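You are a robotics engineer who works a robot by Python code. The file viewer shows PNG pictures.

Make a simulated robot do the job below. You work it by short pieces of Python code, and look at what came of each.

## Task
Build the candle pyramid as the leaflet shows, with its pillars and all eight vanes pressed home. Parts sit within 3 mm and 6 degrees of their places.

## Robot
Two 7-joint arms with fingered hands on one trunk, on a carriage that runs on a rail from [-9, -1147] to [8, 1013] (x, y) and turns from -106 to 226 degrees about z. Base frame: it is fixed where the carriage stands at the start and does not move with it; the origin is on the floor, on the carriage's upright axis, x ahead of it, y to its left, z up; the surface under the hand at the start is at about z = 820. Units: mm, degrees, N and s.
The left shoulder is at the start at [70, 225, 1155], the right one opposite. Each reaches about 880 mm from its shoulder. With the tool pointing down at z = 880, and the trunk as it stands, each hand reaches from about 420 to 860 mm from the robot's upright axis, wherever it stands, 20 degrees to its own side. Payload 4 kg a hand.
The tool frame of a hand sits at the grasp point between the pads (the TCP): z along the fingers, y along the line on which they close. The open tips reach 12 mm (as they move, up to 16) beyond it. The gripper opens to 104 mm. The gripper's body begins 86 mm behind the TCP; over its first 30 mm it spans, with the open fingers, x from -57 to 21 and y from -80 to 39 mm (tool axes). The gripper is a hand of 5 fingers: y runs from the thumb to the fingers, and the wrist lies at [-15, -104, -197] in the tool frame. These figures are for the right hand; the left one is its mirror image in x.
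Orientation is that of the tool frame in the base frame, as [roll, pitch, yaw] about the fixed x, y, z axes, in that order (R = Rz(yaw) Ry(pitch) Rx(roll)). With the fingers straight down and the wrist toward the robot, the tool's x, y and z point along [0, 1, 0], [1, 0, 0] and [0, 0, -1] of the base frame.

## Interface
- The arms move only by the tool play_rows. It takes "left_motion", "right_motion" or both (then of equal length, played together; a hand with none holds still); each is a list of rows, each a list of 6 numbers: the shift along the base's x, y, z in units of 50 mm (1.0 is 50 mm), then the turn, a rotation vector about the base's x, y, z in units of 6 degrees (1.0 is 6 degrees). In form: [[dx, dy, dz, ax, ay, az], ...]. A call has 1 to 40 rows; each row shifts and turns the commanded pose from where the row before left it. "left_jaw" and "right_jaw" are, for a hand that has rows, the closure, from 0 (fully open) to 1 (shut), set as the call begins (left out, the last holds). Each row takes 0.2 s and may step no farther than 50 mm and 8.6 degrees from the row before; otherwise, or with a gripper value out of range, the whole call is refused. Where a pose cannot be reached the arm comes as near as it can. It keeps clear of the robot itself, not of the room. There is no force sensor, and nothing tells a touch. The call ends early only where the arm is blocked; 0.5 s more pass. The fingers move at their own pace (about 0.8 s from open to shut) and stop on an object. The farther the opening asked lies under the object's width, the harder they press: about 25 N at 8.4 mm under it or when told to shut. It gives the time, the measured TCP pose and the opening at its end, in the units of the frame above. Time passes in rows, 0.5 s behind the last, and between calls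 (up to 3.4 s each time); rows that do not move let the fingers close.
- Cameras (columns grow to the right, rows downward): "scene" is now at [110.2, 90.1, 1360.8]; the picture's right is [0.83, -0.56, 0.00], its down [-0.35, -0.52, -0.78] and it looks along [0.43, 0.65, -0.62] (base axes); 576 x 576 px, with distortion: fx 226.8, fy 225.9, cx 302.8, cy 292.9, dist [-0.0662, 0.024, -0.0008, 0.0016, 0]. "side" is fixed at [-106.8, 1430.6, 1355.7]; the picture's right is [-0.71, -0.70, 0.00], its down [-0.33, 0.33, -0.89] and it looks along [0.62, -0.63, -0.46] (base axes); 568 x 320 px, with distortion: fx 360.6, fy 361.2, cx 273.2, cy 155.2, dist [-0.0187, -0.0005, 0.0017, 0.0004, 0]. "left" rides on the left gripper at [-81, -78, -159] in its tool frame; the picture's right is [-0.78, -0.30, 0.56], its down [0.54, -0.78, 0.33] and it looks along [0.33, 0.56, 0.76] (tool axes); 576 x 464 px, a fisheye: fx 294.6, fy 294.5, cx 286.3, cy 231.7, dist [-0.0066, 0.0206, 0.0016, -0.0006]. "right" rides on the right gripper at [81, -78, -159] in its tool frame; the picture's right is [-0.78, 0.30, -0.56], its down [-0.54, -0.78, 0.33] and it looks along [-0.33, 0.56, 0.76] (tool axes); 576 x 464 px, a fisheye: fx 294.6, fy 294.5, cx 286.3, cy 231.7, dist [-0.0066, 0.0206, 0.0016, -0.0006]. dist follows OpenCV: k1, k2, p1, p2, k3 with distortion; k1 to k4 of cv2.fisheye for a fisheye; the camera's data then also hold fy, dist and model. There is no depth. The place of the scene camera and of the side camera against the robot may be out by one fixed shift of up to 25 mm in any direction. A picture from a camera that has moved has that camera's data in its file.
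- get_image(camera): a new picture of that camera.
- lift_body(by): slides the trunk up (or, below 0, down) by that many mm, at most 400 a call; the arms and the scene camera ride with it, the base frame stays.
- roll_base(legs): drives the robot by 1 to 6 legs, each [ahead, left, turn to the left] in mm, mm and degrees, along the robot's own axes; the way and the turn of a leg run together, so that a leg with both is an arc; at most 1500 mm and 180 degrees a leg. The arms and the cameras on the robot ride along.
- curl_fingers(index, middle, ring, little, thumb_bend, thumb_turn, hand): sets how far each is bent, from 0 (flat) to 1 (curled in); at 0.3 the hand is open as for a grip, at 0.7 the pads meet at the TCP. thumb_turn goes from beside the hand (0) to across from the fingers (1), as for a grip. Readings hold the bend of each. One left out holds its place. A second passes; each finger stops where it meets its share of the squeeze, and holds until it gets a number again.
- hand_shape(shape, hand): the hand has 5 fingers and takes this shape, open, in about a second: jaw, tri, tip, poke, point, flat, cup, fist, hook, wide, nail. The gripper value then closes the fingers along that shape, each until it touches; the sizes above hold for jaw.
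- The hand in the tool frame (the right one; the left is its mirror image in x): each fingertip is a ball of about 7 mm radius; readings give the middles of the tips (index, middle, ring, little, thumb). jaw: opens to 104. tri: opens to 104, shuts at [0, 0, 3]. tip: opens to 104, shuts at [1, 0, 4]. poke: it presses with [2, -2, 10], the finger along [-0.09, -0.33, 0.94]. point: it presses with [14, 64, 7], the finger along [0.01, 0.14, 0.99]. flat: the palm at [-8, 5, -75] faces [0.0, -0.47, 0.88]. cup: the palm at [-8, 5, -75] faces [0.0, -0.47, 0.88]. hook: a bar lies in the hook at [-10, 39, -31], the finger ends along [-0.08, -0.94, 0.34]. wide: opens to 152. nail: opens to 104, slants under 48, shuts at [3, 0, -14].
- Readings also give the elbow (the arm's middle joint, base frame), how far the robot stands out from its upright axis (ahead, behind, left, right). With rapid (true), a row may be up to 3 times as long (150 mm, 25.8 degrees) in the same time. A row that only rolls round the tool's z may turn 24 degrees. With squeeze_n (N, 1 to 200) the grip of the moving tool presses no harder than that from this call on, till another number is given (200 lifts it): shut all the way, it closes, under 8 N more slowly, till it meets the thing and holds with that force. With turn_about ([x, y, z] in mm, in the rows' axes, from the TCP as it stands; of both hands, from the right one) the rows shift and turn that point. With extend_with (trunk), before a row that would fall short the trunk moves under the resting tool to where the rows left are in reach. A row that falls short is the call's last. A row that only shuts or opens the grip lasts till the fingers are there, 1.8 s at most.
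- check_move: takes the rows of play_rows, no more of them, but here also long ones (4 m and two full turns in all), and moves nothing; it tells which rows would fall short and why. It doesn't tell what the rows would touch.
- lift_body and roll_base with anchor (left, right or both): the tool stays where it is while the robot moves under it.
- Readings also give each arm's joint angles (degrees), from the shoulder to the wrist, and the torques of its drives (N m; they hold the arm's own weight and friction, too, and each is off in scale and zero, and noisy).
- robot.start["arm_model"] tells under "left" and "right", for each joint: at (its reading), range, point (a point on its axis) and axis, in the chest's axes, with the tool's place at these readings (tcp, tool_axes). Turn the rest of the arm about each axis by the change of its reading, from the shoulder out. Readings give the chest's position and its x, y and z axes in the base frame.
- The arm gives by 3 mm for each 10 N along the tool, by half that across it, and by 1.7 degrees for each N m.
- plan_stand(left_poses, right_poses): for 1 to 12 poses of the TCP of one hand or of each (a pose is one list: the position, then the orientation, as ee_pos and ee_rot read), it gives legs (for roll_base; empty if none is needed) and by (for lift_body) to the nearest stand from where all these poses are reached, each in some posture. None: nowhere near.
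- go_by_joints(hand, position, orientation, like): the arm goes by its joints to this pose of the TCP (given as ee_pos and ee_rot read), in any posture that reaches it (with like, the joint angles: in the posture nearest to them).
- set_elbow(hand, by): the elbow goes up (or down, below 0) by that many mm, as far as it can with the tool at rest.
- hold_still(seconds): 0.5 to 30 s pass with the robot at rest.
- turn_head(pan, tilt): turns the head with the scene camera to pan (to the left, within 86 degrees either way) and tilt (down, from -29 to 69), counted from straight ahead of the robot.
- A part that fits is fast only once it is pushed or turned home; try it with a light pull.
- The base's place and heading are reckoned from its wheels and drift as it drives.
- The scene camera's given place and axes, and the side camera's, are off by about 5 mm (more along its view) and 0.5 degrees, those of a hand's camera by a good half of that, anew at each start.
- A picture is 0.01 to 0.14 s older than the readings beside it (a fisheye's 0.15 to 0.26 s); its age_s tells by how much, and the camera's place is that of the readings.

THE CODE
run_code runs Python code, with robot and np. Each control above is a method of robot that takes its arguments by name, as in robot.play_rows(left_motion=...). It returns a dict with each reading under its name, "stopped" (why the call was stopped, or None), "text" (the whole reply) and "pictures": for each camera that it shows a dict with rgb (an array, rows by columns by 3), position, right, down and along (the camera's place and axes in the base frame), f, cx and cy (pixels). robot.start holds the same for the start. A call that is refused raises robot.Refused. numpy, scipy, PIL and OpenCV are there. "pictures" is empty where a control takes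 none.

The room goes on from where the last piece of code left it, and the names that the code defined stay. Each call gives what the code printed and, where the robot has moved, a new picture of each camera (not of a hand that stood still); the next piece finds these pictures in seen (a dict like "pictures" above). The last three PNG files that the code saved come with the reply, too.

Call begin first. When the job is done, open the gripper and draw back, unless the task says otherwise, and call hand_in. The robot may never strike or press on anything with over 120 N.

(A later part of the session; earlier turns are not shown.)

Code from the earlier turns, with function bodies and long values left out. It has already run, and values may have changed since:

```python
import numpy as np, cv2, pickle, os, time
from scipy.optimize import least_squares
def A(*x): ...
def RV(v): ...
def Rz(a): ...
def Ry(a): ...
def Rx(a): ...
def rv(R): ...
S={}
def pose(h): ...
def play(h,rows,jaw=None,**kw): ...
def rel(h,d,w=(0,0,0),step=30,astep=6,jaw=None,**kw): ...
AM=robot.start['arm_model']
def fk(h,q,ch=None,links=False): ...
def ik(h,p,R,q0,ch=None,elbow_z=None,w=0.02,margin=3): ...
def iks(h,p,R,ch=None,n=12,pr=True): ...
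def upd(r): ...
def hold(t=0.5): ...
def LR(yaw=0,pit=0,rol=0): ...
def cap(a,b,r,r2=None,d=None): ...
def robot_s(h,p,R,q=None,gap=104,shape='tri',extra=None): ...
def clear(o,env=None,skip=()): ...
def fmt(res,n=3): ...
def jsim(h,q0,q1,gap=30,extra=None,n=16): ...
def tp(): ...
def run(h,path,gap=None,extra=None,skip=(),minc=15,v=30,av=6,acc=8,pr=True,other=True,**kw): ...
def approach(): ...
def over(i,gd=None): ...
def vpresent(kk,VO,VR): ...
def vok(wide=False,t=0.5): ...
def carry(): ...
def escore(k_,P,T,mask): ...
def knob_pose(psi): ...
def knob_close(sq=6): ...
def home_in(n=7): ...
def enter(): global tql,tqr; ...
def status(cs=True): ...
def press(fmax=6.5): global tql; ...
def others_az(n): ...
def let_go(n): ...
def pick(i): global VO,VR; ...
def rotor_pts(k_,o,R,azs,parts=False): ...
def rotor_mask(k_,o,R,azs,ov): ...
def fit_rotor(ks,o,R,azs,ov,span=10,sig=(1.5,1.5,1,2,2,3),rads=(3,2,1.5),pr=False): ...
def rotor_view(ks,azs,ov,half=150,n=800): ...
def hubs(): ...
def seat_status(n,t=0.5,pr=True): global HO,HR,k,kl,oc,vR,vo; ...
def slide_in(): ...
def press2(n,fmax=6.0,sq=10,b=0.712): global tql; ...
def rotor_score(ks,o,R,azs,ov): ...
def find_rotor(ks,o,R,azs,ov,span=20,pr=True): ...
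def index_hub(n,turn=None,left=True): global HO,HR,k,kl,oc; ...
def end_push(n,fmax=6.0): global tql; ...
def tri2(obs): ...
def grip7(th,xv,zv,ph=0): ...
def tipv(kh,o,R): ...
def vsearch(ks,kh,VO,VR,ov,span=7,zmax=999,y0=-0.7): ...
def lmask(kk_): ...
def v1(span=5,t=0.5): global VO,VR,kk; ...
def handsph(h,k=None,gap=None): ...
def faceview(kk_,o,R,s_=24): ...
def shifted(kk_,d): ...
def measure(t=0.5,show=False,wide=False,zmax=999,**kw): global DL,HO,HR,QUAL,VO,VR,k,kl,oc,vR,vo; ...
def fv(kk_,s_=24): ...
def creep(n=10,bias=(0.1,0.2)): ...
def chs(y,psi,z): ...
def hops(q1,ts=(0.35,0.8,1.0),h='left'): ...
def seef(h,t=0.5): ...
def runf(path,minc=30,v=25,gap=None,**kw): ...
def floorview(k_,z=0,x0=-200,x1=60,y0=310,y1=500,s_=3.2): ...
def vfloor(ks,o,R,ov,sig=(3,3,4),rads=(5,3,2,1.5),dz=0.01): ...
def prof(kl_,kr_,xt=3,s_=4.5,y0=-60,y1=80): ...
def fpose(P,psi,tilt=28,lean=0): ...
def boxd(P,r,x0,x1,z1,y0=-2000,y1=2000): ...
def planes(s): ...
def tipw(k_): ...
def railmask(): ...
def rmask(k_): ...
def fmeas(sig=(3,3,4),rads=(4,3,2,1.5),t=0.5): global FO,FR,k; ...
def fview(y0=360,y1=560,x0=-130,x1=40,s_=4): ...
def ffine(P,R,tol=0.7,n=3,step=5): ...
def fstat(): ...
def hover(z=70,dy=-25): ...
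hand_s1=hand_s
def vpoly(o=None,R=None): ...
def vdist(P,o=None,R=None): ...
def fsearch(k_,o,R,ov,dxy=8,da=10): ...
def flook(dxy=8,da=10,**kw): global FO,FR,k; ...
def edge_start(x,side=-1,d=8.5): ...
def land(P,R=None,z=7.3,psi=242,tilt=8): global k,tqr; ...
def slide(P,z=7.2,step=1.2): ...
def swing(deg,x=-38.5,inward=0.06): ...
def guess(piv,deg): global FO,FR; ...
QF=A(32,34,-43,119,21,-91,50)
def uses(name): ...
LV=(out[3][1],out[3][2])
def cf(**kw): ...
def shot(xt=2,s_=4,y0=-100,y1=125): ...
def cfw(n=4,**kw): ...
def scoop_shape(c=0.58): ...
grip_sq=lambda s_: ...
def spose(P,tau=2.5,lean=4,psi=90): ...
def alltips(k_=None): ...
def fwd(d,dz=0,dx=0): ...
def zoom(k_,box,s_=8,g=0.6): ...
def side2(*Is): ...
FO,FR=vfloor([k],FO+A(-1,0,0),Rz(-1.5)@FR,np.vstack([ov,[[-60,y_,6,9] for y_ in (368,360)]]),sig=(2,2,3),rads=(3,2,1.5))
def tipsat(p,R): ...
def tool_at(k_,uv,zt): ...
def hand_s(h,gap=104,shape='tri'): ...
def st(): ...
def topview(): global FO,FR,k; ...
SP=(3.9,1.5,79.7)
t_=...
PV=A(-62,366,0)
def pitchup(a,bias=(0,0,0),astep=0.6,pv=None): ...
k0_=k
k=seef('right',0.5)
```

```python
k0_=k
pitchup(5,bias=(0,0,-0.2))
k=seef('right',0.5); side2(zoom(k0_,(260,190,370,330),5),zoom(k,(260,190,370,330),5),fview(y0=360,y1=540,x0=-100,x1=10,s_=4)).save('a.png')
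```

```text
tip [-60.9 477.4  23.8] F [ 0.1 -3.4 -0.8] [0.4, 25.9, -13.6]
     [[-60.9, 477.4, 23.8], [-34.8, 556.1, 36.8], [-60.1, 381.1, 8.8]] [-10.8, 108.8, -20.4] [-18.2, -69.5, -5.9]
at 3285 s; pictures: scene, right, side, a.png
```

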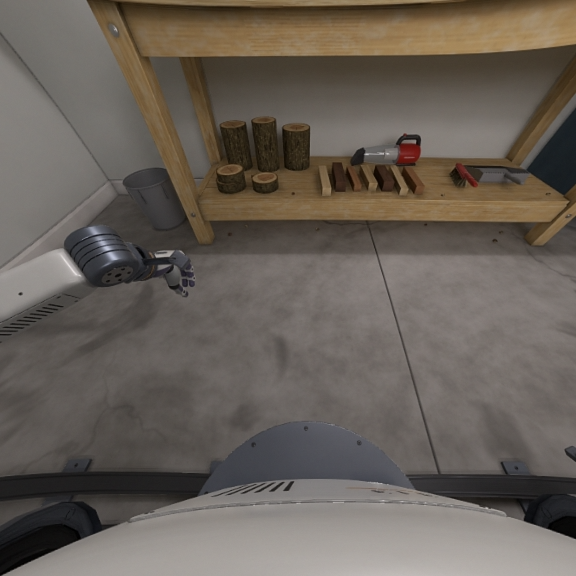

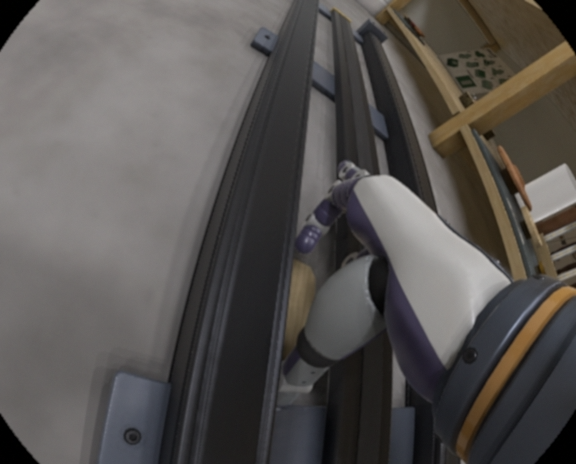

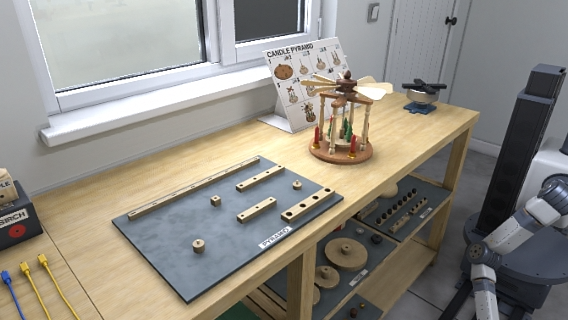

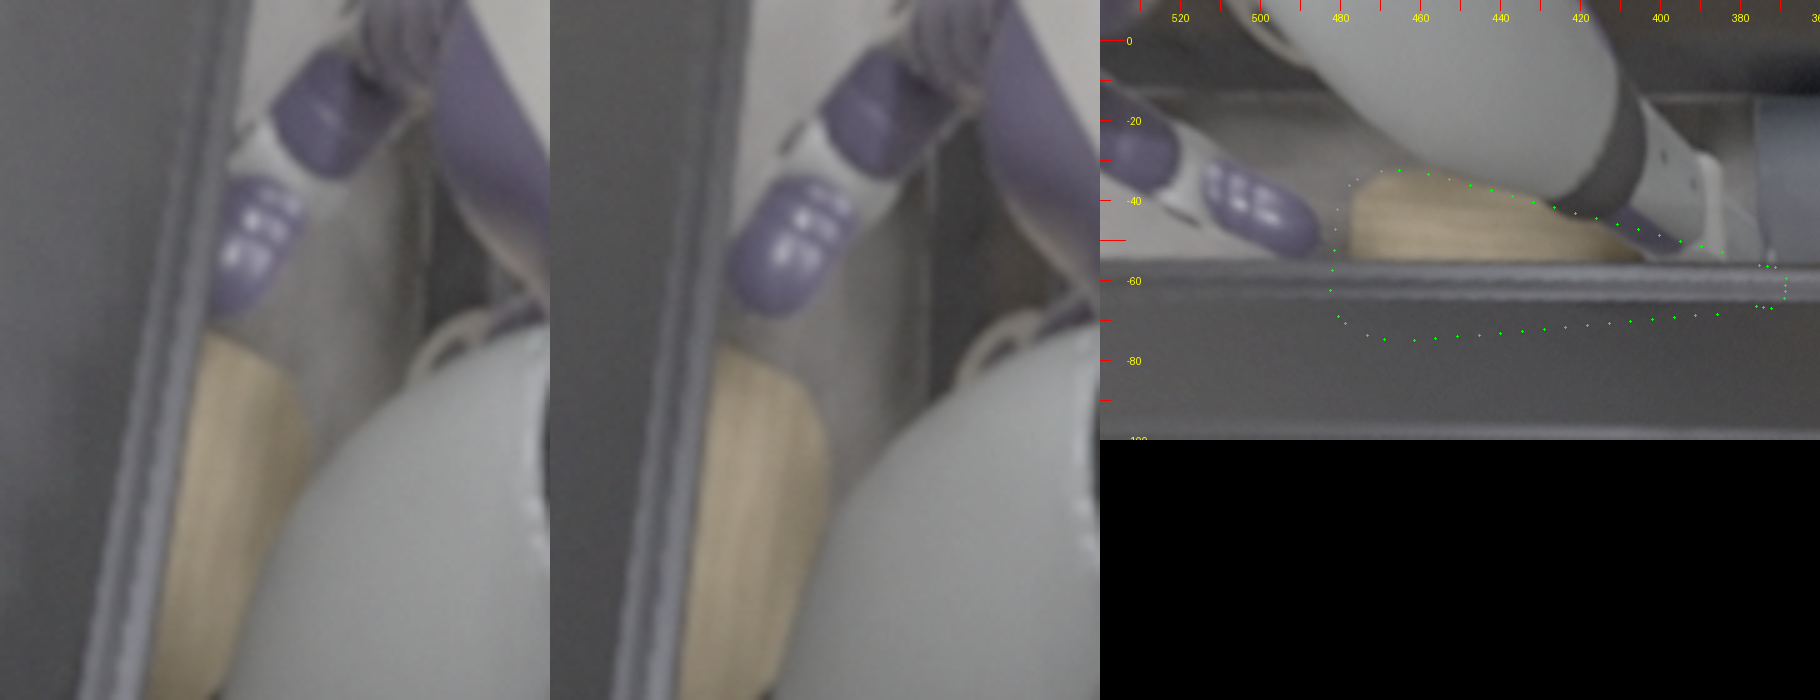

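```python
k0_=k
rel('right',(0,3,-0.5),step=1); st()
for i in range(3):
    rel('right',(0,4,0),step=1); t_,F_=st()
k=seef('right',0.5); side2(floorview(k0_,2.8,-100,10,360,540,4),floorview(k,2.8,-100,10,360,540,4)).save('a.png')
```

```text
tip [-60.2 480.4  23. ] F [ 0.7 -1.9 -1. ] [0.4, 25.9, -13.6]
     [[-60.2, 480.4, 23.0], [-33.8, 559.0, 36.0], [-58.2, 383.4, 9.0]] [-10.8, 108.8, -20.4] [-19.7, -69.8, -7.0]
tip [-60.6 483.8  22.6] F [-0.2 -1.7  0.1] [0.4, 25.9, -13.6]
     [[-60.6, 483.8, 22.6], [-34.4, 562.4, 35.8], [-57.1, 385.4, 8.5]] [-10.8, 108.8, -20.4] [-21.2, -70.9, -7.4]
tip [-59.9 487.3  22.7] F [ 0.1 -1.4  0.1] [0.4, 25.9, -13.6]
     [[-59.9, 487.3, 22.7], [-33.6, 565.9, 35.9], [-55.1, 389.9, 9.1]] [-10.8, 108.8, -20.4] [-22.4, -69.7, -7.6]
tip [-60.9 491.6  22.1] F [ 0.1 -0.7 -0.7] [0.4, 25.9, -13.6]
     [[-60.9, 491.6, 22.1], [-34.6, 570.2, 35.3], [-53.3, 394.0, 8.7]] [-10.8, 108.8, -20.4] [-25.2, -69.3, -7.8]
at 3292 s; pictures: scene, right, side, a.png
```

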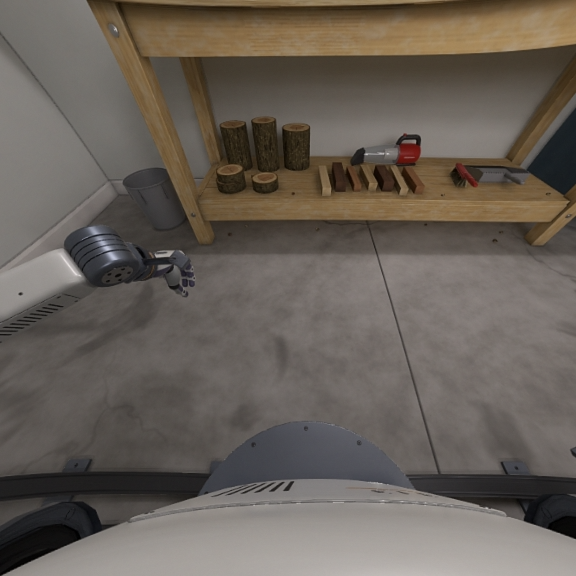

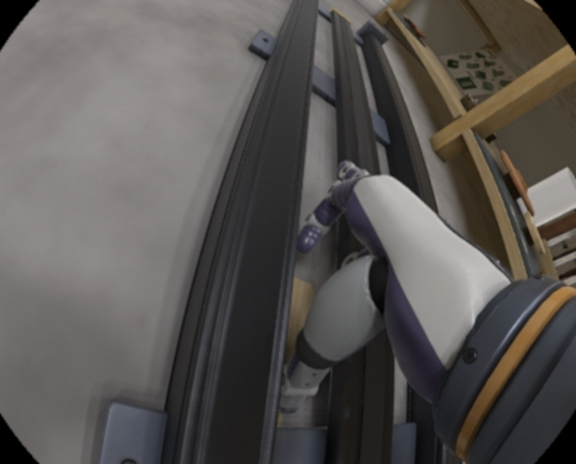

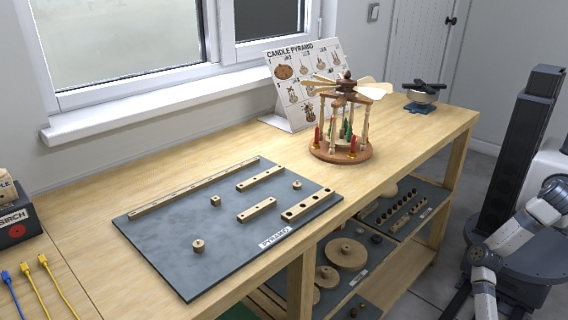

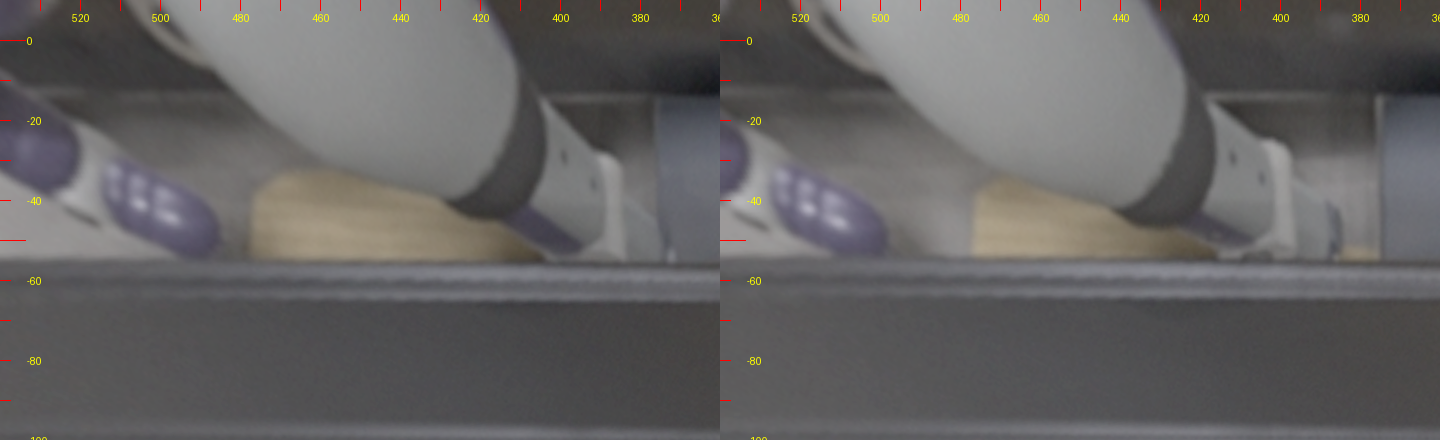

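```python
rel('right',(0,2,5),step=1.5); rel('right',(0,6,75),step=8)
runf([spose(A(30,500,105),*SP)],minc=15,pr=False)
k=seef('right',0.5); ov=np.vstack([rmask(k),[[-60,y_,6,9] for y_ in (368,360)]])
FO,FR=fsearch(k,FO,FR,None,10,10); FO,FR=vfloor([k],FO,FR,ov,sig=(2,2,3),rads=(3,2,1.5))
print('vane end',np.round(FO,1),'tip',np.round(FO+FR[:,2]*113.2,1),'dir %.1f'%np.degrees(np.arctan2(-FR[1,2],-FR[0,2])))
fview(y0=340,y1=520,x0=-110,x1=0,s_=5).save('a.png')
scoop_shape(0.86); grip_sq(5)
cf(index=0.85)
for i in range(5): hold(0.5); print(S['right_fingertips'][0])
```

```text
search 11556.0 11828 0.5 0.0 -4.0
fit [-0.16 -0.47 -0.09 -0.  ] sd [0.15 0.2  0.21 0.01] n 43 med 0.15
vane end [-53.3 477.    1.7] tip [-62.1 364.2   1.7] dir 85.5
[[3.7, 13.4, -14.1], [-9.0, -3.7, -46.4], [-24.6, -7.0, -56.7], [-36.8, -7.8, -61.9], [2.8, -15.2, -14.8]]
{'thumb_bend': 0.0, 'middle': 0.0, 'ring': 1.0, 'little': 1.0} [[3.1, 15.0, -12.2], [-9.7, 7.5, -21.2], [-25.5, -10.1, -62.6], [-35.5, -8.2, -66.7], [-14.3, -65.1, -3.0]] [0.73, 0.77, 1.0, 1.0, 0.18, 1.0]
  -> [[2.9, 13.9, -14.1], [-11.1, 103.8, -17.3], [-25.5, -10.1, -62.6], [-35.5, -8.2, -66.7], [-13.9, -74.0, -6.3]] [0.73, 0.02, 1.0, 1.0, 0.04, 1.0]
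{'index': 0.85} [[6.4, 8.1, -13.5], [-10.6, 104.6, -18.6], [-25.5, -10.1, -62.6], [-35.5, -8.2, -66.7], [-13.9, -74.0, -6.3]] [0.75, 0.0, 1.0, 1.0, 0.04, 1.0]
[6.1, 4.7, -14.1]
[6.5, 2.2, -15.4]
[6.0, -1.5, -17.4]
[6.0, -4.2, -17.8]
[6.4, -8.1, -19.7]
at 3312 s; pictures: scene, right, side, a.png
```

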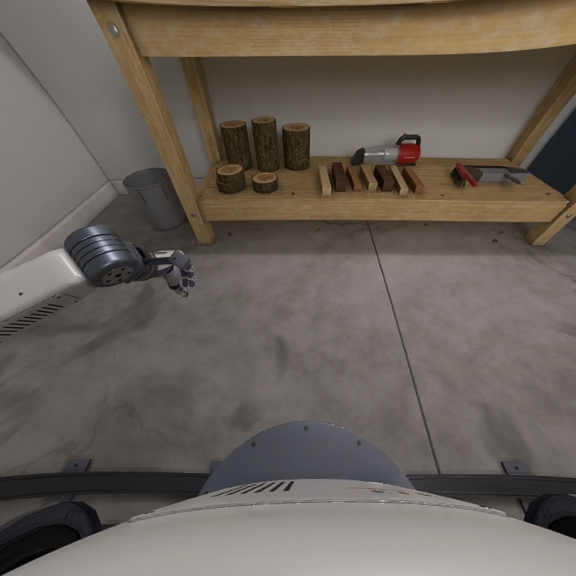

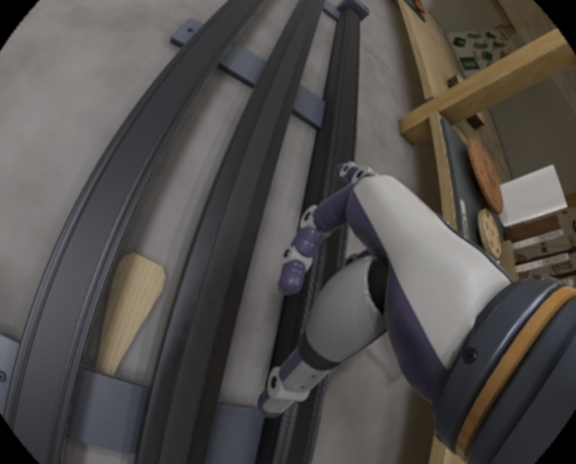

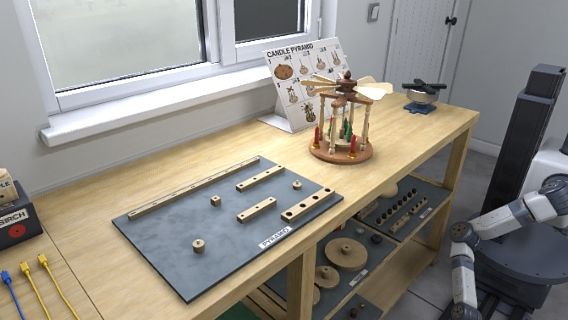

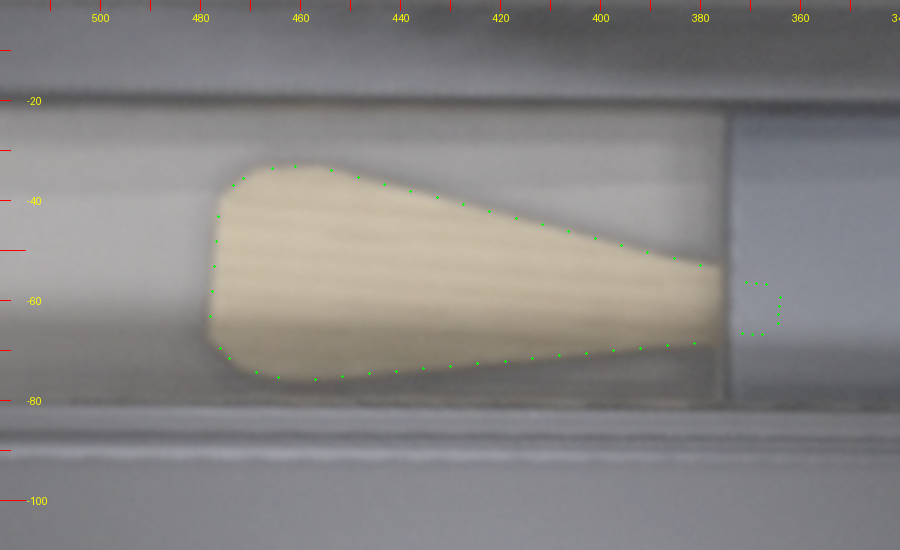

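```python
grip_sq(25); cfw(index=0.08,thumb_bend=0.3)
r=upd(robot.lift_body(by=130)); q0=A(S['right_joint angles']); print(q0,fmt(jsim('right',q0,QF),3))
print([np.round(fk('right',q0+t*(QF-q0))[0]).tolist() for t in np.linspace(0,1,5)])
ok=hops(QF,(0.35,0.7,1.0),'right')
cfw(middle=1.0,n=8); cfw(thumb_bend=1.0,thumb_turn=1.0,n=8); cfw(index=0.08)
```

```text
{'index': 0.08, 'thumb_bend': 0.3} [[4.9, 18.9, -0.2], [-10.6, 104.6, -18.6], [-25.5, -10.1, -62.6], [-35.5, -8.2, -66.7], [-12.9, -56.9, 0.5]] [0.65, 0.0, 1.0, 1.0, 0.3, 1.0]
  -> [[10.2, 88.1, -15.4], [-10.6, 104.6, -18.6], [-25.5, -10.1, -62.6], [-35.5, -8.2, -66.7], [-12.9, -56.9, 0.5]] [0.08, 0.0, 1.0, 1.0, 0.3, 1.0]
[-45.9  17.3  59.2  81.9  21.2 -50.5  51.2] elbow-table 52; upper-table 66; elbow-table 76
[[26.0, 473.0, 221.0], [-270.0, 321.0, 184.0], [-464.0, 142.0, 261.0], [-533.0, -11.0, 365.0], [-519.0, -97.0, 437.0]]
0.35 [-18.2, 22.8, 23.7, 94.6, 21.1, -65.1, 50.1] 132.5
0.7 [8.8, 28.4, -11.9, 107.7, 20.9, -79.4, 49.4] 132.5
1.0 [30.8, 32.9, -41.4, 119.0, 19.7, -91.4, 48.4] 132.5
{'middle': 1.0} [[10.2, 88.1, -15.4], [-10.9, 55.3, 8.0], [-25.5, -10.1, -62.6], [-35.5, -8.2, -66.7], [-12.9, -56.9, 0.5]] [0.08, 0.31, 1.0, 1.0, 0.3, 1.0]
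  -> [[10.2, 88.1, -15.4], [-8.3, -9.7, -55.1], [-25.5, -10.1, -62.6], [-35.5, -8.2, -66.7], [-12.9, -56.9, 0.5]] [0.08, 0.98, 1.0, 1.0, 0.3, 1.0]
{'thumb_bend': 1.0, 'thumb_turn': 1.0} [[10.2, 88.1, -15.4], [-8.5, -6.3, -57.4], [-25.5, -10.1, -62.6], [-35.5, -8.2, -66.7], [10.7, 35.1, -31.8]] [0.08, 1.0, 1.0, 1.0, 1.0, 0.94]
  -> [[10.2, 88.1, -15.4], [-8.5, -6.3, -57.4], [-25.5, -10.1, -62.6], [-35.5, -8.2, -66.7], [11.6, 36.2, -33.6]] [0.08, 1.0, 1.0, 1.0, 1.0, 0.93]
{'index': 0.08} [[10.2, 88.1, -15.4], [-8.5, -6.3, -57.4], [-25.5, -10.1, -62.6], [-35.5, -8.2, -66.7], [11.6, 36.2, -33.6]] [0.08, 1.0, 1.0, 1.0, 1.0, 0.93]
  -> [[10.2, 88.1, -15.4], [-8.5, -6.3, -57.4], [-25.5, -10.1, -62.6], [-35.5, -8.2, -66.7], [11.6, 36.2, -33.6]] [0.08, 1.0, 1.0, 1.0, 1.0, 0.93]
at 3332 s; pictures: scene, right, left, side
```

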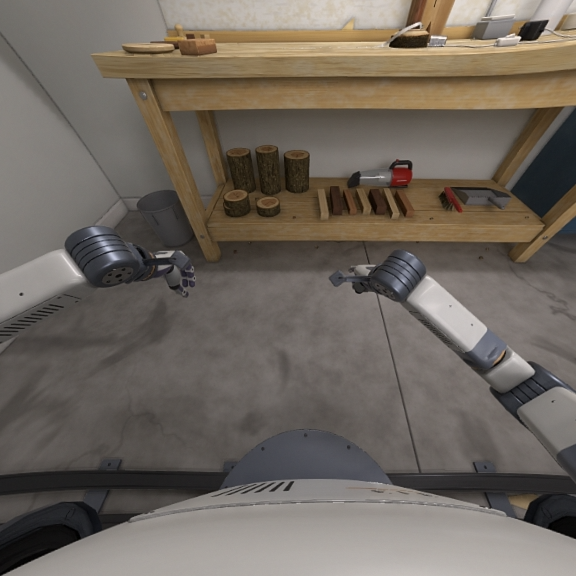

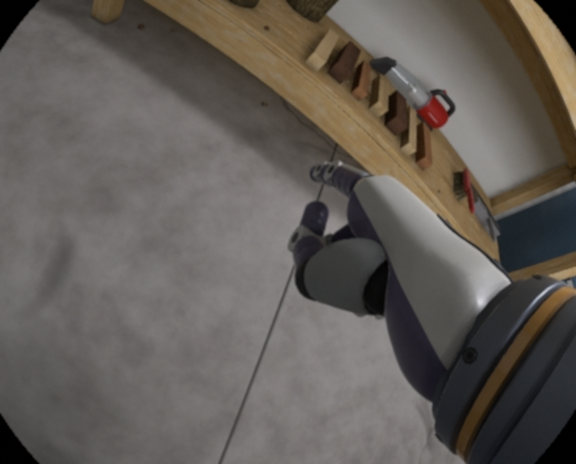

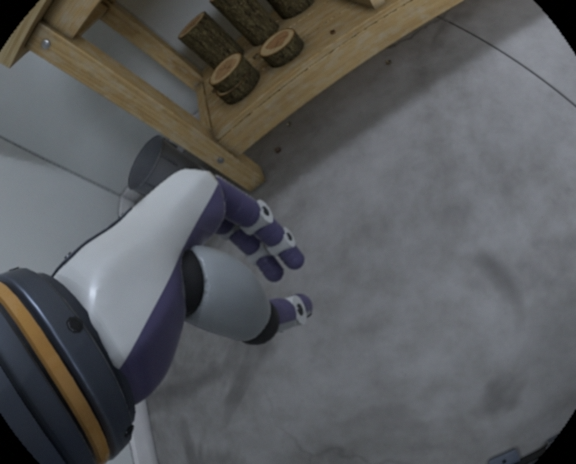

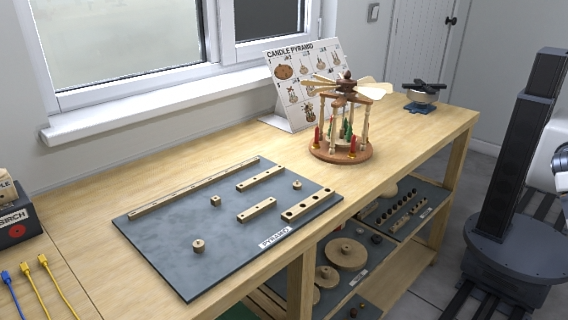

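```python
upd(robot.hand_shape(shape='point',hand='right')); hold(1.5); print(S['right_fingertips'],S['right_bend'])
RSH='point'; cfw(index=0.08); FT=A(S['right_fingertips'][0])
p,R=pose('right'); sh=p-A(-519,-33,436)
LV2=(LV[0]+sh+R@A(0,55,0),LV[1]); LPARK=pose('left')
run('left',[(A(LV2[0][0],LV2[0][1]-300,LV2[0][2]),LV2[1]),(LV2[0]+A(0,-100,0),LV2[1]),LV2],minc=25)
I1=shot(xt=10,s_=6,y0=0,y1=120); cfw(index=0.16); I2=shot(xt=9,s_=6,y0=0,y1=120)
side2(I1,I2).save('a.png')
```

```text
[[14.4, 59.6, 3.2], [-10.3, -6.2, -56.8], [-24.6, -9.5, -63.4], [-37.2, -10.2, -67.2], [17.2, 30.2, -26.7]] [0.29, 1.0, 1.0, 1.0, 0.99, 0.87]
{'index': 0.08} [[9.5, 72.6, -4.3], [-10.3, -6.2, -56.8], [-24.6, -9.5, -63.4], [-37.2, -10.2, -67.2], [17.2, 30.2, -26.7]] [0.19, 1.0, 1.0, 1.0, 0.99, 0.87]
  -> [[9.8, 86.9, -13.9], [-10.3, -6.2, -56.8], [-24.6, -9.5, -63.4], [-37.2, -10.2, -67.2], [17.2, 30.2, -26.7]] [0.07, 1.0, 1.0, 1.0, 0.99, 0.87]
[-567. -365.  342.] q [ 32.  27. -39.  51. 123. -64.  10.] mg 23  elb [-245. -611.  506.] | cam-other.cam 218; fing-other.fing 259; thumb-other.fing 270
[-567. -165.  342.] q [ 34.  11. -48.  54. 114. -45.  19.] mg 34  elb [-268. -518.  486.] | fing-other.fing 106; thumb-other.fing 114; thumb-other.thumb 129
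[-567.  -65.  342.] q [ 37.  -1. -50.  43. 112. -40.  17.] mg 22  elb [-285. -443.  495.] | thumb-other.fing 79; palm-other.fing 89; thumb-other.thumb 94
{'index': 0.16} [[9.1, 77.8, -8.2], [-10.3, -6.2, -56.8], [-24.6, -9.5, -63.4], [-37.2, -10.2, -67.2], [17.2, 30.2, -26.7]] [0.16, 1.0, 1.0, 1.0, 0.99, 0.87]
  -> [[8.9, 78.7, -6.5], [-10.3, -6.2, -56.8], [-24.6, -9.5, -63.4], [-37.2, -10.2, -67.2], [17.2, 30.2, -26.7]] [0.16, 1.0, 1.0, 1.0, 0.99, 0.87]
at 3347 s; pictures: scene, right, left, side, a.png
```

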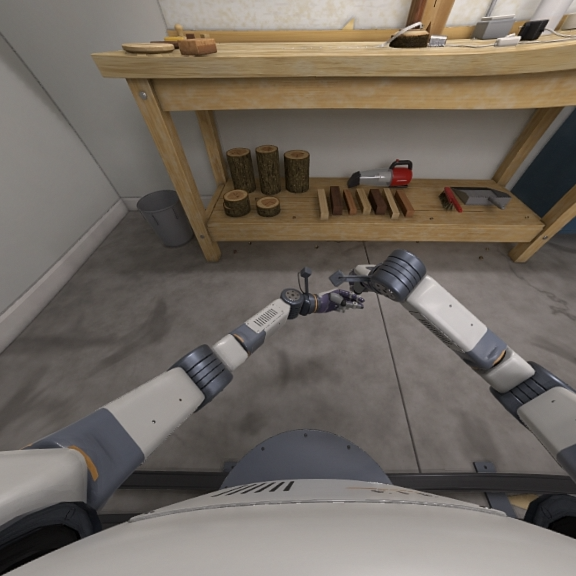

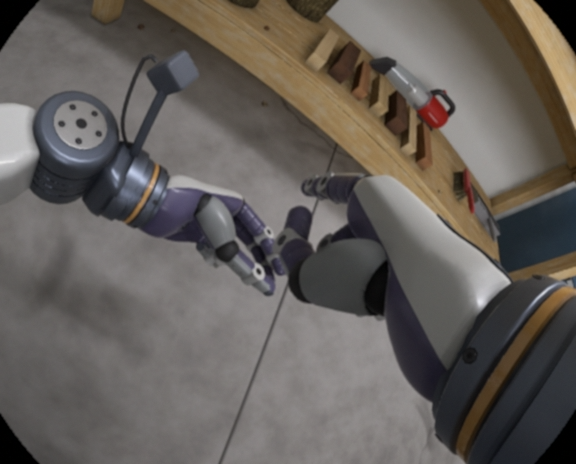

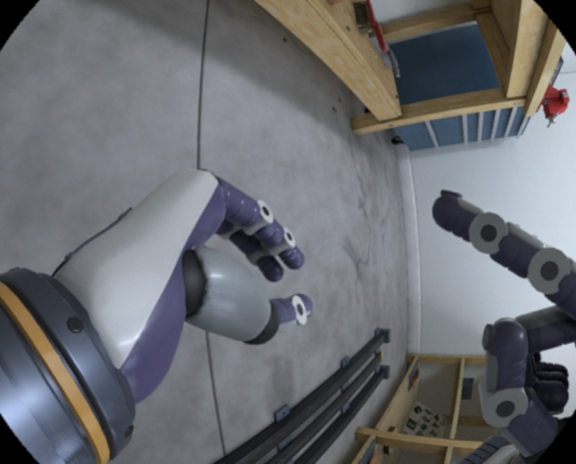

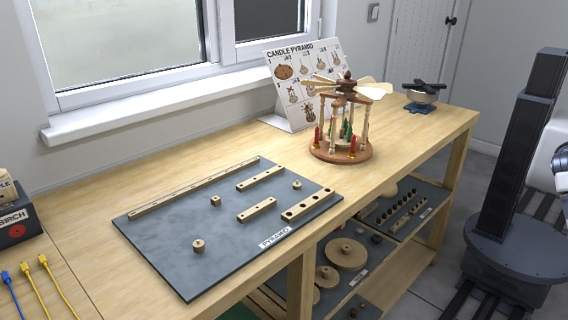

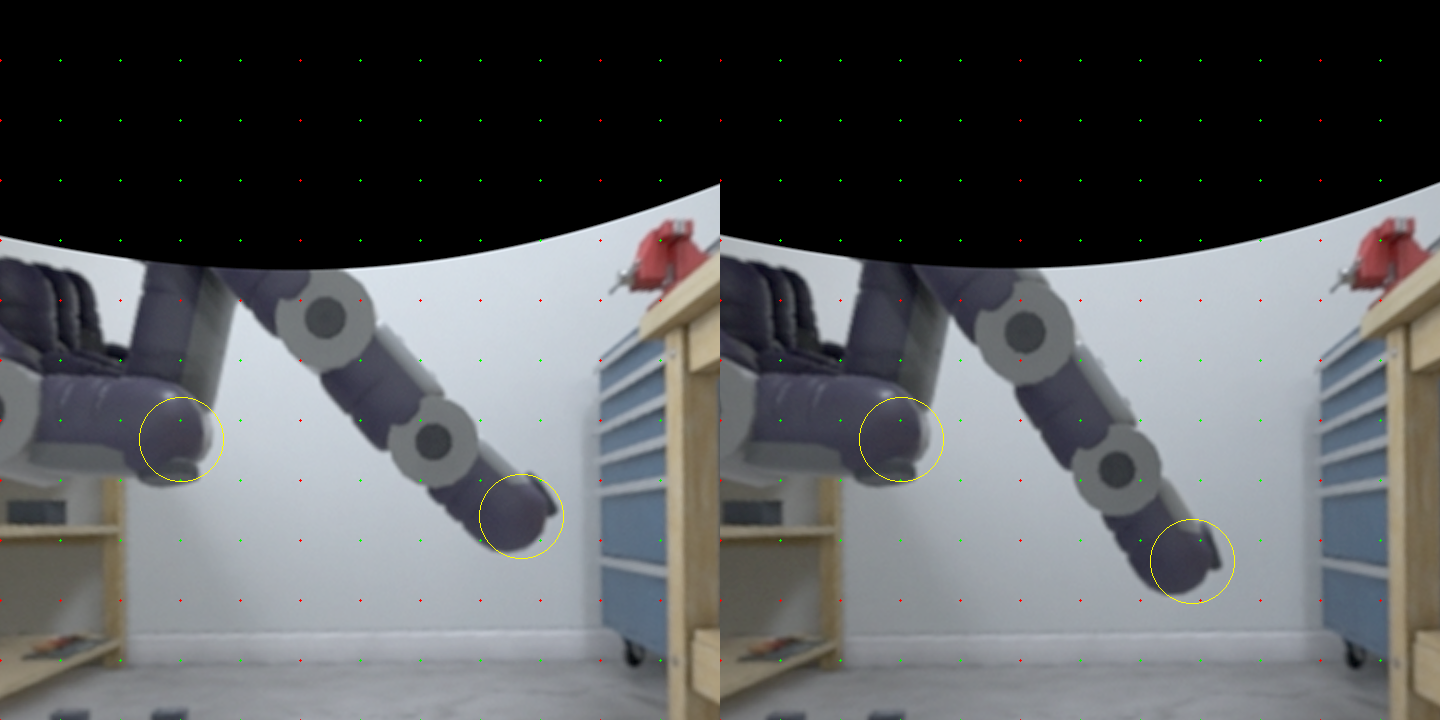

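```python
run('left',[(LV2[0]+A(0,-100,0),LV2[1]),(A(LV2[0][0],LV2[0][1]-300,LV2[0][2]),LV2[1]),LPARK],minc=25,pr=False)
FT=A(S['right_fingertips'][0]); FTL=FT*A(-1,1,1)
def lpose(P,psi,tilt=28,lean=0):
    R=Ry(lean)@LR(psi)@Rx(tilt); return A(P)-R@FTL,R
def pinchpose(C,th,Aang,yaw=80):
    """left pinch on a vane pitched th, hand Aang from the vane's axis toward the rear"""
    a=Rz(yaw-90)@A(0,np.cos(np.radians(th)),np.sin(np.radians(th))); n_=Rz(yaw-90)@A(0,np.sin(np.radians(th)),-np.cos(np.radians(th))); u=np.cross(n_,a)
    z=-a*np.cos(np.radians(Aang))+u*np.sin(np.radians(Aang))*np.sign(u[0]); R=np.c_[np.cross(n_,z),n_,z]
    return A(C)-R@A(0,0,3),R
KR=[fpose(A(-50,410,7),160,30),fpose(A(-50,455,7),160,30),fpose(A(-54,500,70),210,30),fpose(A(-54,527,7),260,30),fpose(A(-58,490,85),260,15),fpose(A(-60,455,112),260,10)]
KL=[lpose(A(-70,403,7),80,22,12),pinchpose(A(-75,439,100),70,50),pinchpose(A(-64,439,83),70,50)]
def chain(h,keys,ch,n=3):
    rg=np.array(AM[h]['range']); res=[]
    for q,mg,pts in iks(h,*keys[0],ch=ch,pr=False)[:6]:
        qs=[q]; m=mg; el=[pts[3]]; p0,R0=keys[0]; bad=0
        for p1,R1 in keys[1:]:
            w_=rv(R1@R0.T)
            for t in (0.33,0.67,1):
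                q,e,a,L=ik(h,p0+(p1-p0)*t,RV(w_*t)@R0,q,ch); bad=max(bad,e+3*a); m=min(m,np.minimum(q-rg[:,0],rg[:,1]-q).min()); el.append(L[3])
            qs.append(q); p0,R0=p1,R1
        if bad<1.5: res.append((m,qs,np.array(el)))
    res.sort(key=lambda r_:-r_[0]); return res[:n]
for hd in (120,140,160):
  for by in (-60,40):
    ch=(A(0,by,610),Rz(hd)); print('heading',hd,'base',by)
    for h_,K in (('right',KR),('left',KL)):
        for m,qs,el in chain(h_,K,ch,2): print('  ',h_,'mg %.0f'%m,np.round(qs[0]),np.round(qs[-1]),'elb x %.0f..%.0f z %.0f'%(el[:,0].min(),el[:,0].max(),el[:,2].min()))
```

```text
heading 120 base -60
   right mg 31 [ 33.  48. -75.  94.  47. -59.  12.] [  56.   31.  -76.   55.   93.  -84. -122.] elb x 129..297 z 409
   right mg 31 [  60.   46. -114.   94.   55.  -43.   28.] [  68.   31. -102.   55.  113.  -73. -124.] elb x 116..255 z 457
   left mg 13 [  54.  -10. -114.   65.   43.  -65.   57.] [ 46.  -9. -77.  31. 103. -46.  -3.] elb x -343..-290 z 383
   left mg 12 [ 39.  -7. -91.  65.  23. -74.  42.] [ 41. -11. -55.  31.  81. -52.  -3.] elb x -311..-271 z 349
heading 120 base 40
   right mg 37 [ 27.  48. -79. 107.  34. -63.  27.] [  55.   40.  -84.   81.   93.  -74. -104.] elb x 191..310 z 394
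   right mg 33 [ 12.  44. -60. 107.  30. -69.  16.] [  45.   38.  -68.   81.   84.  -82. -105.] elb x 200..322 z 360
   left mg 27 [ 32.   4. -94.  86.  14. -82.  50.] [ 31.   9. -67.  68.  75. -47.  18.] elb x -369..-323 z 320
   left mg 21 [  52.   -2. -118.   86.   32.  -73.   71.] [ 47.  12. -95.  68.  99. -30.  19.] elb x -411..-336 z 379
heading 140 base -60
   right mg 39 [ 17.  69. -72. 105.  43. -44.  30.] [  42.   62.  -70.   75.  102.  -73. -117.] elb x 151..254 z 452
   right mg 34 [ -4.  64. -44. 105.  42. -51.  20.] [  29.   58.  -49.   75.   92.  -81. -116.] elb x 161..280 z 421
heading 140 base 40
   right mg 28 [ 12.  65. -75. 116.  24. -52.  49.] [  43.   67.  -80.   97.   98.  -61. -102.] elb x 178..255 z 454
   right mg 28 [ -9.  60. -49. 116.  25. -57.  36.] [  25.   65.  -57.   97.   91.  -69. -101.] elb x 197..288 z 427
   left mg 7 [  32.  -11. -101.   74.   16.  -77.   38.] [ 32. -16. -67.  43.  74. -57.   0.] elb x -296..-265 z 327
   left mg 6 [  49.  -17. -122.   74.   35.  -68.   56.] [ 42. -14. -88.  43.  97. -47.   1.] elb x -343..-300 z 367
heading 160 base -60
   right mg 36 [  5.  84. -82. 108.  13. -25.  77.] [  23.   88.  -75.   84.  128.  -51. -131.] elb x 86..126 z 529
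   right mg 29 [-37.  81. -36. 108.  22. -27.  63.] [ -20.   86.  -29.   84.  124.  -54. -129.] elb x 109..150 z 496
heading 160 base 40
   right mg 25 [ -2.  77. -80. 119.   1. -42.  87.] [  14.   91.  -72.  104.  117.  -37. -114.] elb x 102..125 z 513
   right mg 25 [-35.  72. -41. 119.   7. -42.  71.] [ -31.   92.  -28.  104.  119.  -36. -116.] elb x 107..174 z 504
at 3353 s; pictures: scene, left, side
```

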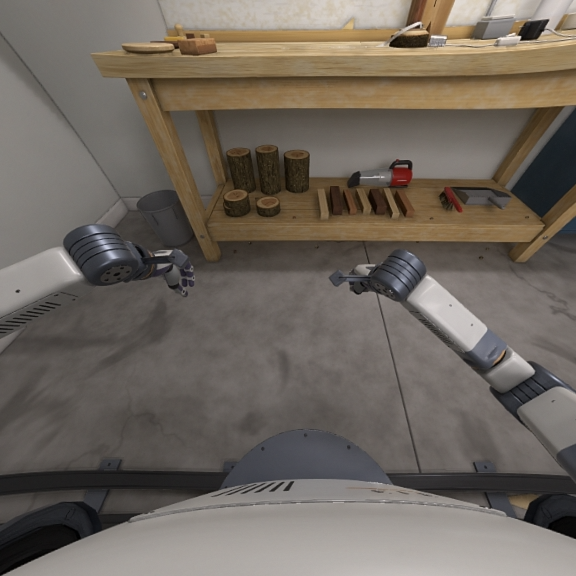

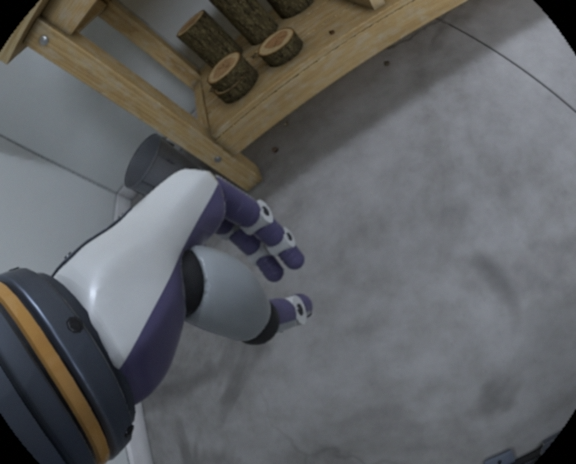

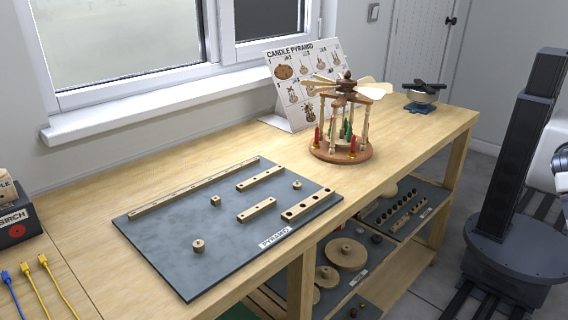

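```python
def ikx(h,p,R,q0,ch=None,ex=None):
    rg=np.array(AM[h]['range']); lo=rg[:,0]+3; hi=rg[:,1]-3; q0=np.clip(A(q0),lo+.01,hi-.01)
    def f(q):
        P,T,pts,_=fk(h,q,ch,True); m=np.maximum(0,28-np.minimum(q-rg[:,0],rg[:,1]-q))
        return np.concatenate([P-p,3*rv(T@R.T),0.004*(q-q0),0.05*m,[0 if ex is None else 0.02*max(0,pts[3][0]-ex)]])
    s=least_squares(f,q0,bounds=(lo,hi),max_nfev=80); P,T,pts,_=fk(h,s.x,ch,True)
    return s.x,np.linalg.norm(P-p)+3*np.linalg.norm(rv(T@R.T)),np.minimum(s.x-rg[:,0],rg[:,1]-s.x).min(),pts
KL=[lpose(A(-70,403,7),80,22,12),pinchpose(A(-64,439,83),70,50)]
for hd,by in [(120,-20),(120,30),(128,0),(128,40),(135,50)]:
    ch=(A(0,by,610),Rz(hd)); print('heading',hd,'base',by)
    for i,kp in enumerate([KR[0],KR[3],KR[5]]):
        q,e,m,L=ikx('right',*kp,A(60,46,-114,94,55,-43,28) if i==0 else A(68,35,-102,65,110,-65,-110),ch,140); print('   R',np.round(q),'e %.1f mg %.0f'%(e,m),np.round(L[3]))
    for i,kp in enumerate(KL):
        q,e,m,L=ikx('left',*kp,A(32,4,-94,86,14,-82,50) if i==0 else A(31,9,-67,68,75,-47,18),ch); print('   L',np.round(q),'e %.1f mg %.0f'%(e,m),np.round(L[3]))
print(S['stands out'])
```

```text
heading 120 base -20
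   R [  77.   35. -143.  100.   45.  -32.   57.] e 0.0 mg 4 [182. 483. 529.]
   R [  65.   27. -113.   55.   98.  -52. -113.] e 0.0 mg 34 [140. 464. 472.]
   R [  78.   32. -123.   67.  127.  -60. -122.] e 0.0 mg 24 [158. 486. 537.]
   L [ 35.  -2. -90.  75.  18. -78.  45.] e 0.0 mg 21 [-299.  112.  332.]
   L [ 43.   1. -80.  50.  97. -41.   8.] e 0.0 mg 24 [-338.  139.  365.]
heading 120 base 30
   R [  74.   34. -142.  106.   35.  -38.   68.] e 0.0 mg 5 [177. 530. 515.]
   R [  69.   29. -121.   68.   95.  -46. -100.] e 0.0 mg 26 [149. 522. 490.]
   R [  81.   33. -127.   79.  124.  -53. -114.] e 0.0 mg 20 [167. 538. 551.]
   L [ 31.   3. -91.  85.  14. -82.  48.] e 0.0 mg 26 [-316.  130.  317.]
   L [ 32.   8. -67.  66.  76. -48.  16.] e 0.0 mg 31 [-345.  125.  325.]
heading 128 base 0
   R [  72.   46. -140.  107.   34.  -37.   66.] e 0.0 mg 7 [180. 519. 519.]
   R [  67.   39. -119.   69.   96.  -45. -103.] e 0.0 mg 28 [140. 514. 496.]
   R [  79.   45. -125.   80.  123.  -54. -116.] e 0.0 mg 22 [163. 528. 551.]
   L [ 31.  -7. -91.  73.  14. -78.  39.] e 0.0 mg 16 [-281.   89.  323.]
   L [ 44.  -6. -86.  46. 100. -43.   4.] e 0.0 mg 17 [-322.  136.  371.]
heading 128 base 40
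   R [  68.   45. -138.  111.   27.  -42.   73.] e 0.0 mg 9 [175. 554. 503.]
   R [  68.   41. -121.   78.   89.  -43.  -92.] e 0.0 mg 26 [147. 556. 500.]
   R [  80.   46. -127.   88.  119.  -49. -109.] e 0.0 mg 20 [168. 568. 557.]
   L [ 28.  -2. -91.  81.  11. -81.  41.] e 0.0 mg 21 [-294.   99.  310.]
   L [ 40.   2. -83.  60.  89. -43.  13.] e 0.0 mg 25 [-348.  136.  350.]
heading 135 base 50
   R [  61.   54. -133.  115.   21.  -45.   76.] e 0.0 mg 14 [171. 573. 494.]
   R [  66.   51. -120.   85.   83.  -41.  -86.] e 0.0 mg 27 [143. 581. 507.]
   R [  79.   57. -126.   95.  114.  -46. -105.] e 0.0 mg 21 [167. 590. 559.]
   L [ 25.  -5. -91.  79.   8. -80.  34.] e 0.0 mg 18 [-272.   76.  304.]
   L [ 41.  -5. -87.  54.  92. -44.   9.] e 0.0 mg 18 [-330.  132.  356.]
[605.0, 228.0, 1130.0, 1474.0]
at 3353 s; pictures: none, as the robot has not moved
```

```python
def hand_s(h,gap=104,shape='tri'):
    o=hand_s1(h,gap,shape)
    ch=lambda L:np.vstack([cap(a[:3],b[:3],a[3],b[3]) for a,b in zip(L[:-1],L[1:])])
    if PSH.get(h)=='point':
        m=A(1,1,1,1) if h=='right' else A(-1,1,1,1)
        o['fing']=m*ch([(9,77.5,-7.5,7),(8.5,67.5,-21.5,7.5),(7.5,52,-44.5,8.5),(6,31,-86,10)])
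        o['ring']=m*np.vstack([ch([(x,28,-86,9),(x,py,pz,8),(x,py-26,pz-8,7),(x,-8,-60,7)]) for x,py,pz in ((-10,22,-33),(-26,18,-37),(-40,14,-44))])
        o['thumb']=m*ch([(17,30,-27,8),(14,0,-31,10),(10,-22,-58,11),(5,-35,-95,18)])
    return o
PSH={'right':'point'}; RSH=None
for by in (-130,-200):
    ch=(A(0,by,615),Rz(180.6))
    for m,qs,el in chain('right',KR[:2],ch,3): print(by,'mg %.0f'%m,np.round(qs[0]),np.round(qs[-1]),np.round(el[0]))
for P in [A(-48,405,7),A(-56,405,7),A(-56,450,7)]: print(fmt(clear(robot_s('right',*fpose(P,160,30),None,45,'tri')),6))
```

```text
-130 mg 29 [  11.   86. -118.   94.  114.   25.   -3.] [  11.   86. -118.   85.   97.   24.   16.] [-75. 432. 570.]
-130 mg 12 [-53.  85. -48.  94. 115.  20.  -9.] [-54.  85. -47.  85.  92.  18.  15.] [-47. 432. 577.]
-130 mg 5 [-61.  19.  40.  94.  57. -51. -26.] [-59.  24.  42.  85.  63. -52. -31.] [197. 218. 447.]
-200 mg 31 [   7.   85. -114.   80.   86.   24.   28.] [   7.   83. -116.   70.   70.   27.   47.] [-73. 361. 567.]
-200 mg 21 [ -34.   85.  -69.   80.  -99.  -20. -151.] [ -31.   83.  -72.   70. -120.  -22. -128.] [-55. 362. 572.]
-200 mg 20 [   8.   85. -115.   80.  -93.  -24. -152.] [   9.   83. -118.   70. -109.  -27. -133.] [-74. 361. 567.]
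fing-floor 1; thumb-strip 15; fing-strip 15; fing-sleeper 23; fing-rail 23; ring-strip 24
fing-floor 1; fing-rail 15; thumb-strip 16; fing-sleeper 23; fing-strip 23; ring-strip 24
fing-floor 1; fing-rail 15; thumb-strip 16; fing-strip 23; ring-strip 24; thumb-floor 41
at 3353 s; pictures: none, as the robot has not moved
```

```python
r=upd(robot.roll_base(legs=[[0,-40,0]])); print(r['stopped'],S['robot x, y, heading'],S['chest position'])
HV=fpose(A(-50,430,215),160,30)
q1,e,m,L=ikx('right',*HV,A(7,85,-114,80,86,24,28)); print(np.round(q1),e,m,np.round(L[3]))
q0=A(S['right_joint angles']); w=jsim('right',q0,q1); print(fmt(w,4))
print([np.round(fk('right',q0+t*(q1-q0))[0]).tolist() for t in np.linspace(0,1,7)])
if w[0][0]>50:
    ok=hops(q1,(0.25,0.5,0.75,1.0),'right')
    if ok:
        r=upd(robot.lift_body(by=-130)); print(S['chest position'],S['right_joint angles'])
        k=seef('right',0.5); print(np.round(tipw(k),1),np.round(k['position']))
        fview(y0=340,y1=560,x0=-110,x1=10,s_=4).save('a.png')
```

```text
None [-3.4, -194.7, -179.4] [-0.6, -197.0, 756.8]
[   6.   96. -112.   88.   76.   23.   35.] 0.00046023825804950903 35.4505422632171 [-68. 367. 774.]
fing-rail 87; fing-rail 98; fing-rail 101; fing-floor 112
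[[-519.0, -55.0, 437.0], [-463.0, -42.0, 326.0], [-373.0, 2.0, 233.0], [-268.0, 74.0, 173.0], [-163.0, 170.0, 153.0], [-65.0, 286.0, 176.0], [20.0, 414.0, 249.0]]
0.25 [24.3, 48.6, -58.4, 111.3, 33.6, -63.2, 44.8] 36.8
0.5 [16.3, 64.6, -74.0, 103.6, 48.0, -34.4, 40.2] 36.8
0.75 [8.8, 80.4, -90.2, 95.5, 65.5, -6.0, 33.8] 36.8
1.0 [5.9, 96.5, -111.6, 88.3, 75.6, 23.1, 34.7] 36.8
[-2.4, -199.2, 626.9] [3.6, 96.5, -109.6, 88.4, 75.9, 23.2, 34.6]
Traceback (most recent call last):
  File "code463", line 10, in <module>
    k=seef('right',0.5); print(np.round(tipw(k),1),np.round(k['position']))
  File "code382", line 11, in seef
    K[h]=cam(snap(h)); return K[h]
    ~^^^
TypeError: list indices must be integers or slices, not str
at 3363 s; pictures: scene, right, left, side
```

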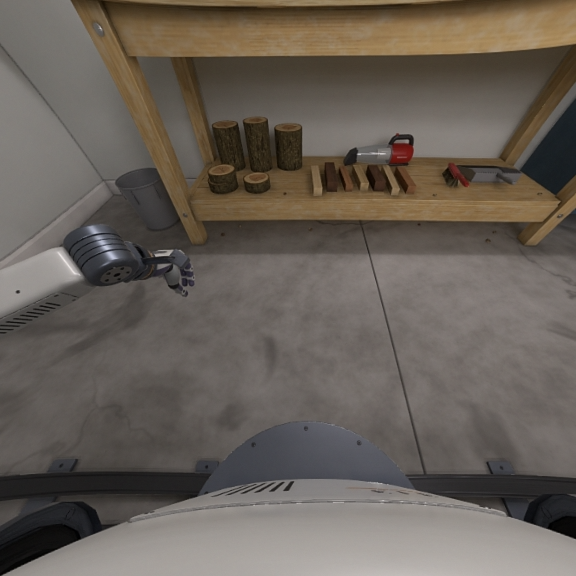

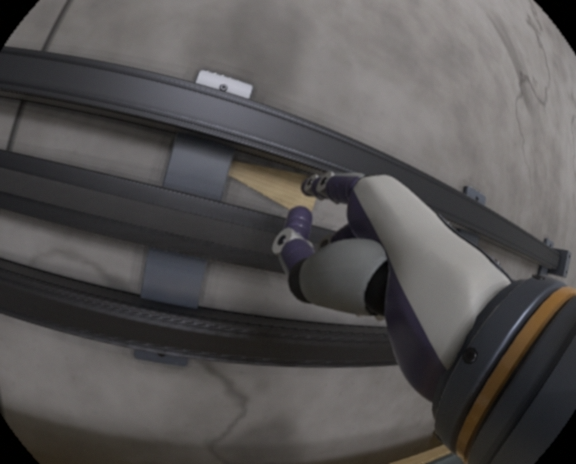

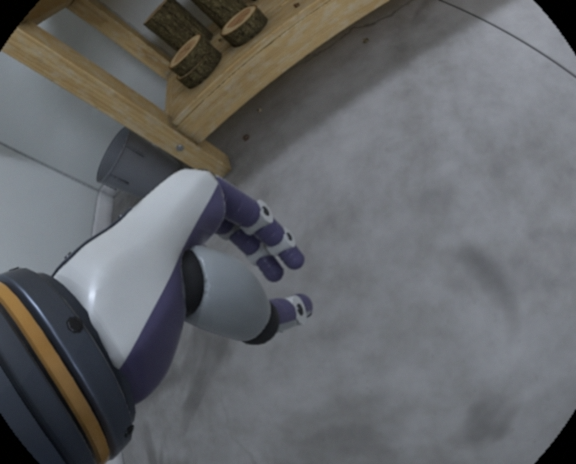

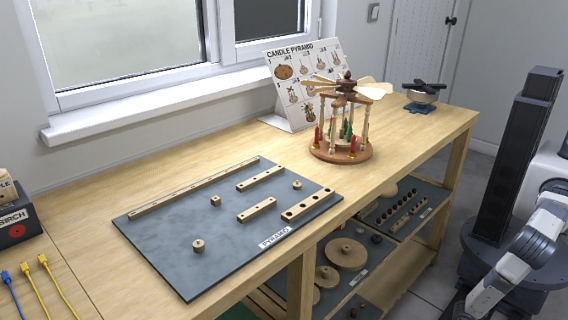

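```python
K={}
for nm in 'K KR KL ch m qs el hd by h_ e a L kp i SP RS NT HV PV LV LV2 LPARK keys st fwd zoom side2 chain cf cfw shot sh W_ J_ d b ov tau cz rg s_ pts mg nm hand_s2 PSH topview pitchup alltips tool_at tipsat lpose spose kl kr I1 I2 I3 q1 RP2 FTL ikx pinchpose k0_ grip_sq'.split():
    u=uses(nm)
    if u: print(nm,u)
k=seef('right',0.5); print(np.round(tipw(k),1),np.round(k['position']))
fview(y0=340,y1=560,x0=-110,x1=10,s_=4).save('a.png')
```

```text
K ['see', 'handsph', '_handsph0', 'seef']
SP ['topview']
NT ['spose']
PV ['pitchup']
st ['posture', 'pitchup']
cf ['cfw']
cfw ['scoop_shape']
PSH ['hand_s']
alltips ['st']
spose ['topview']
kl ['hubshow', 'measure', 'goto_gap', 'closeup', 'cross_shift', 'hubfit2', 'check_seated', 'index_hub', 'seat_status', 'let_go', 'end_push']
kr ['shift']
FTL ['lpose']
[-50.8 429.6  87.4] [-18. 341. 297.]
at 3363 s; pictures: scene, side, a.png
```

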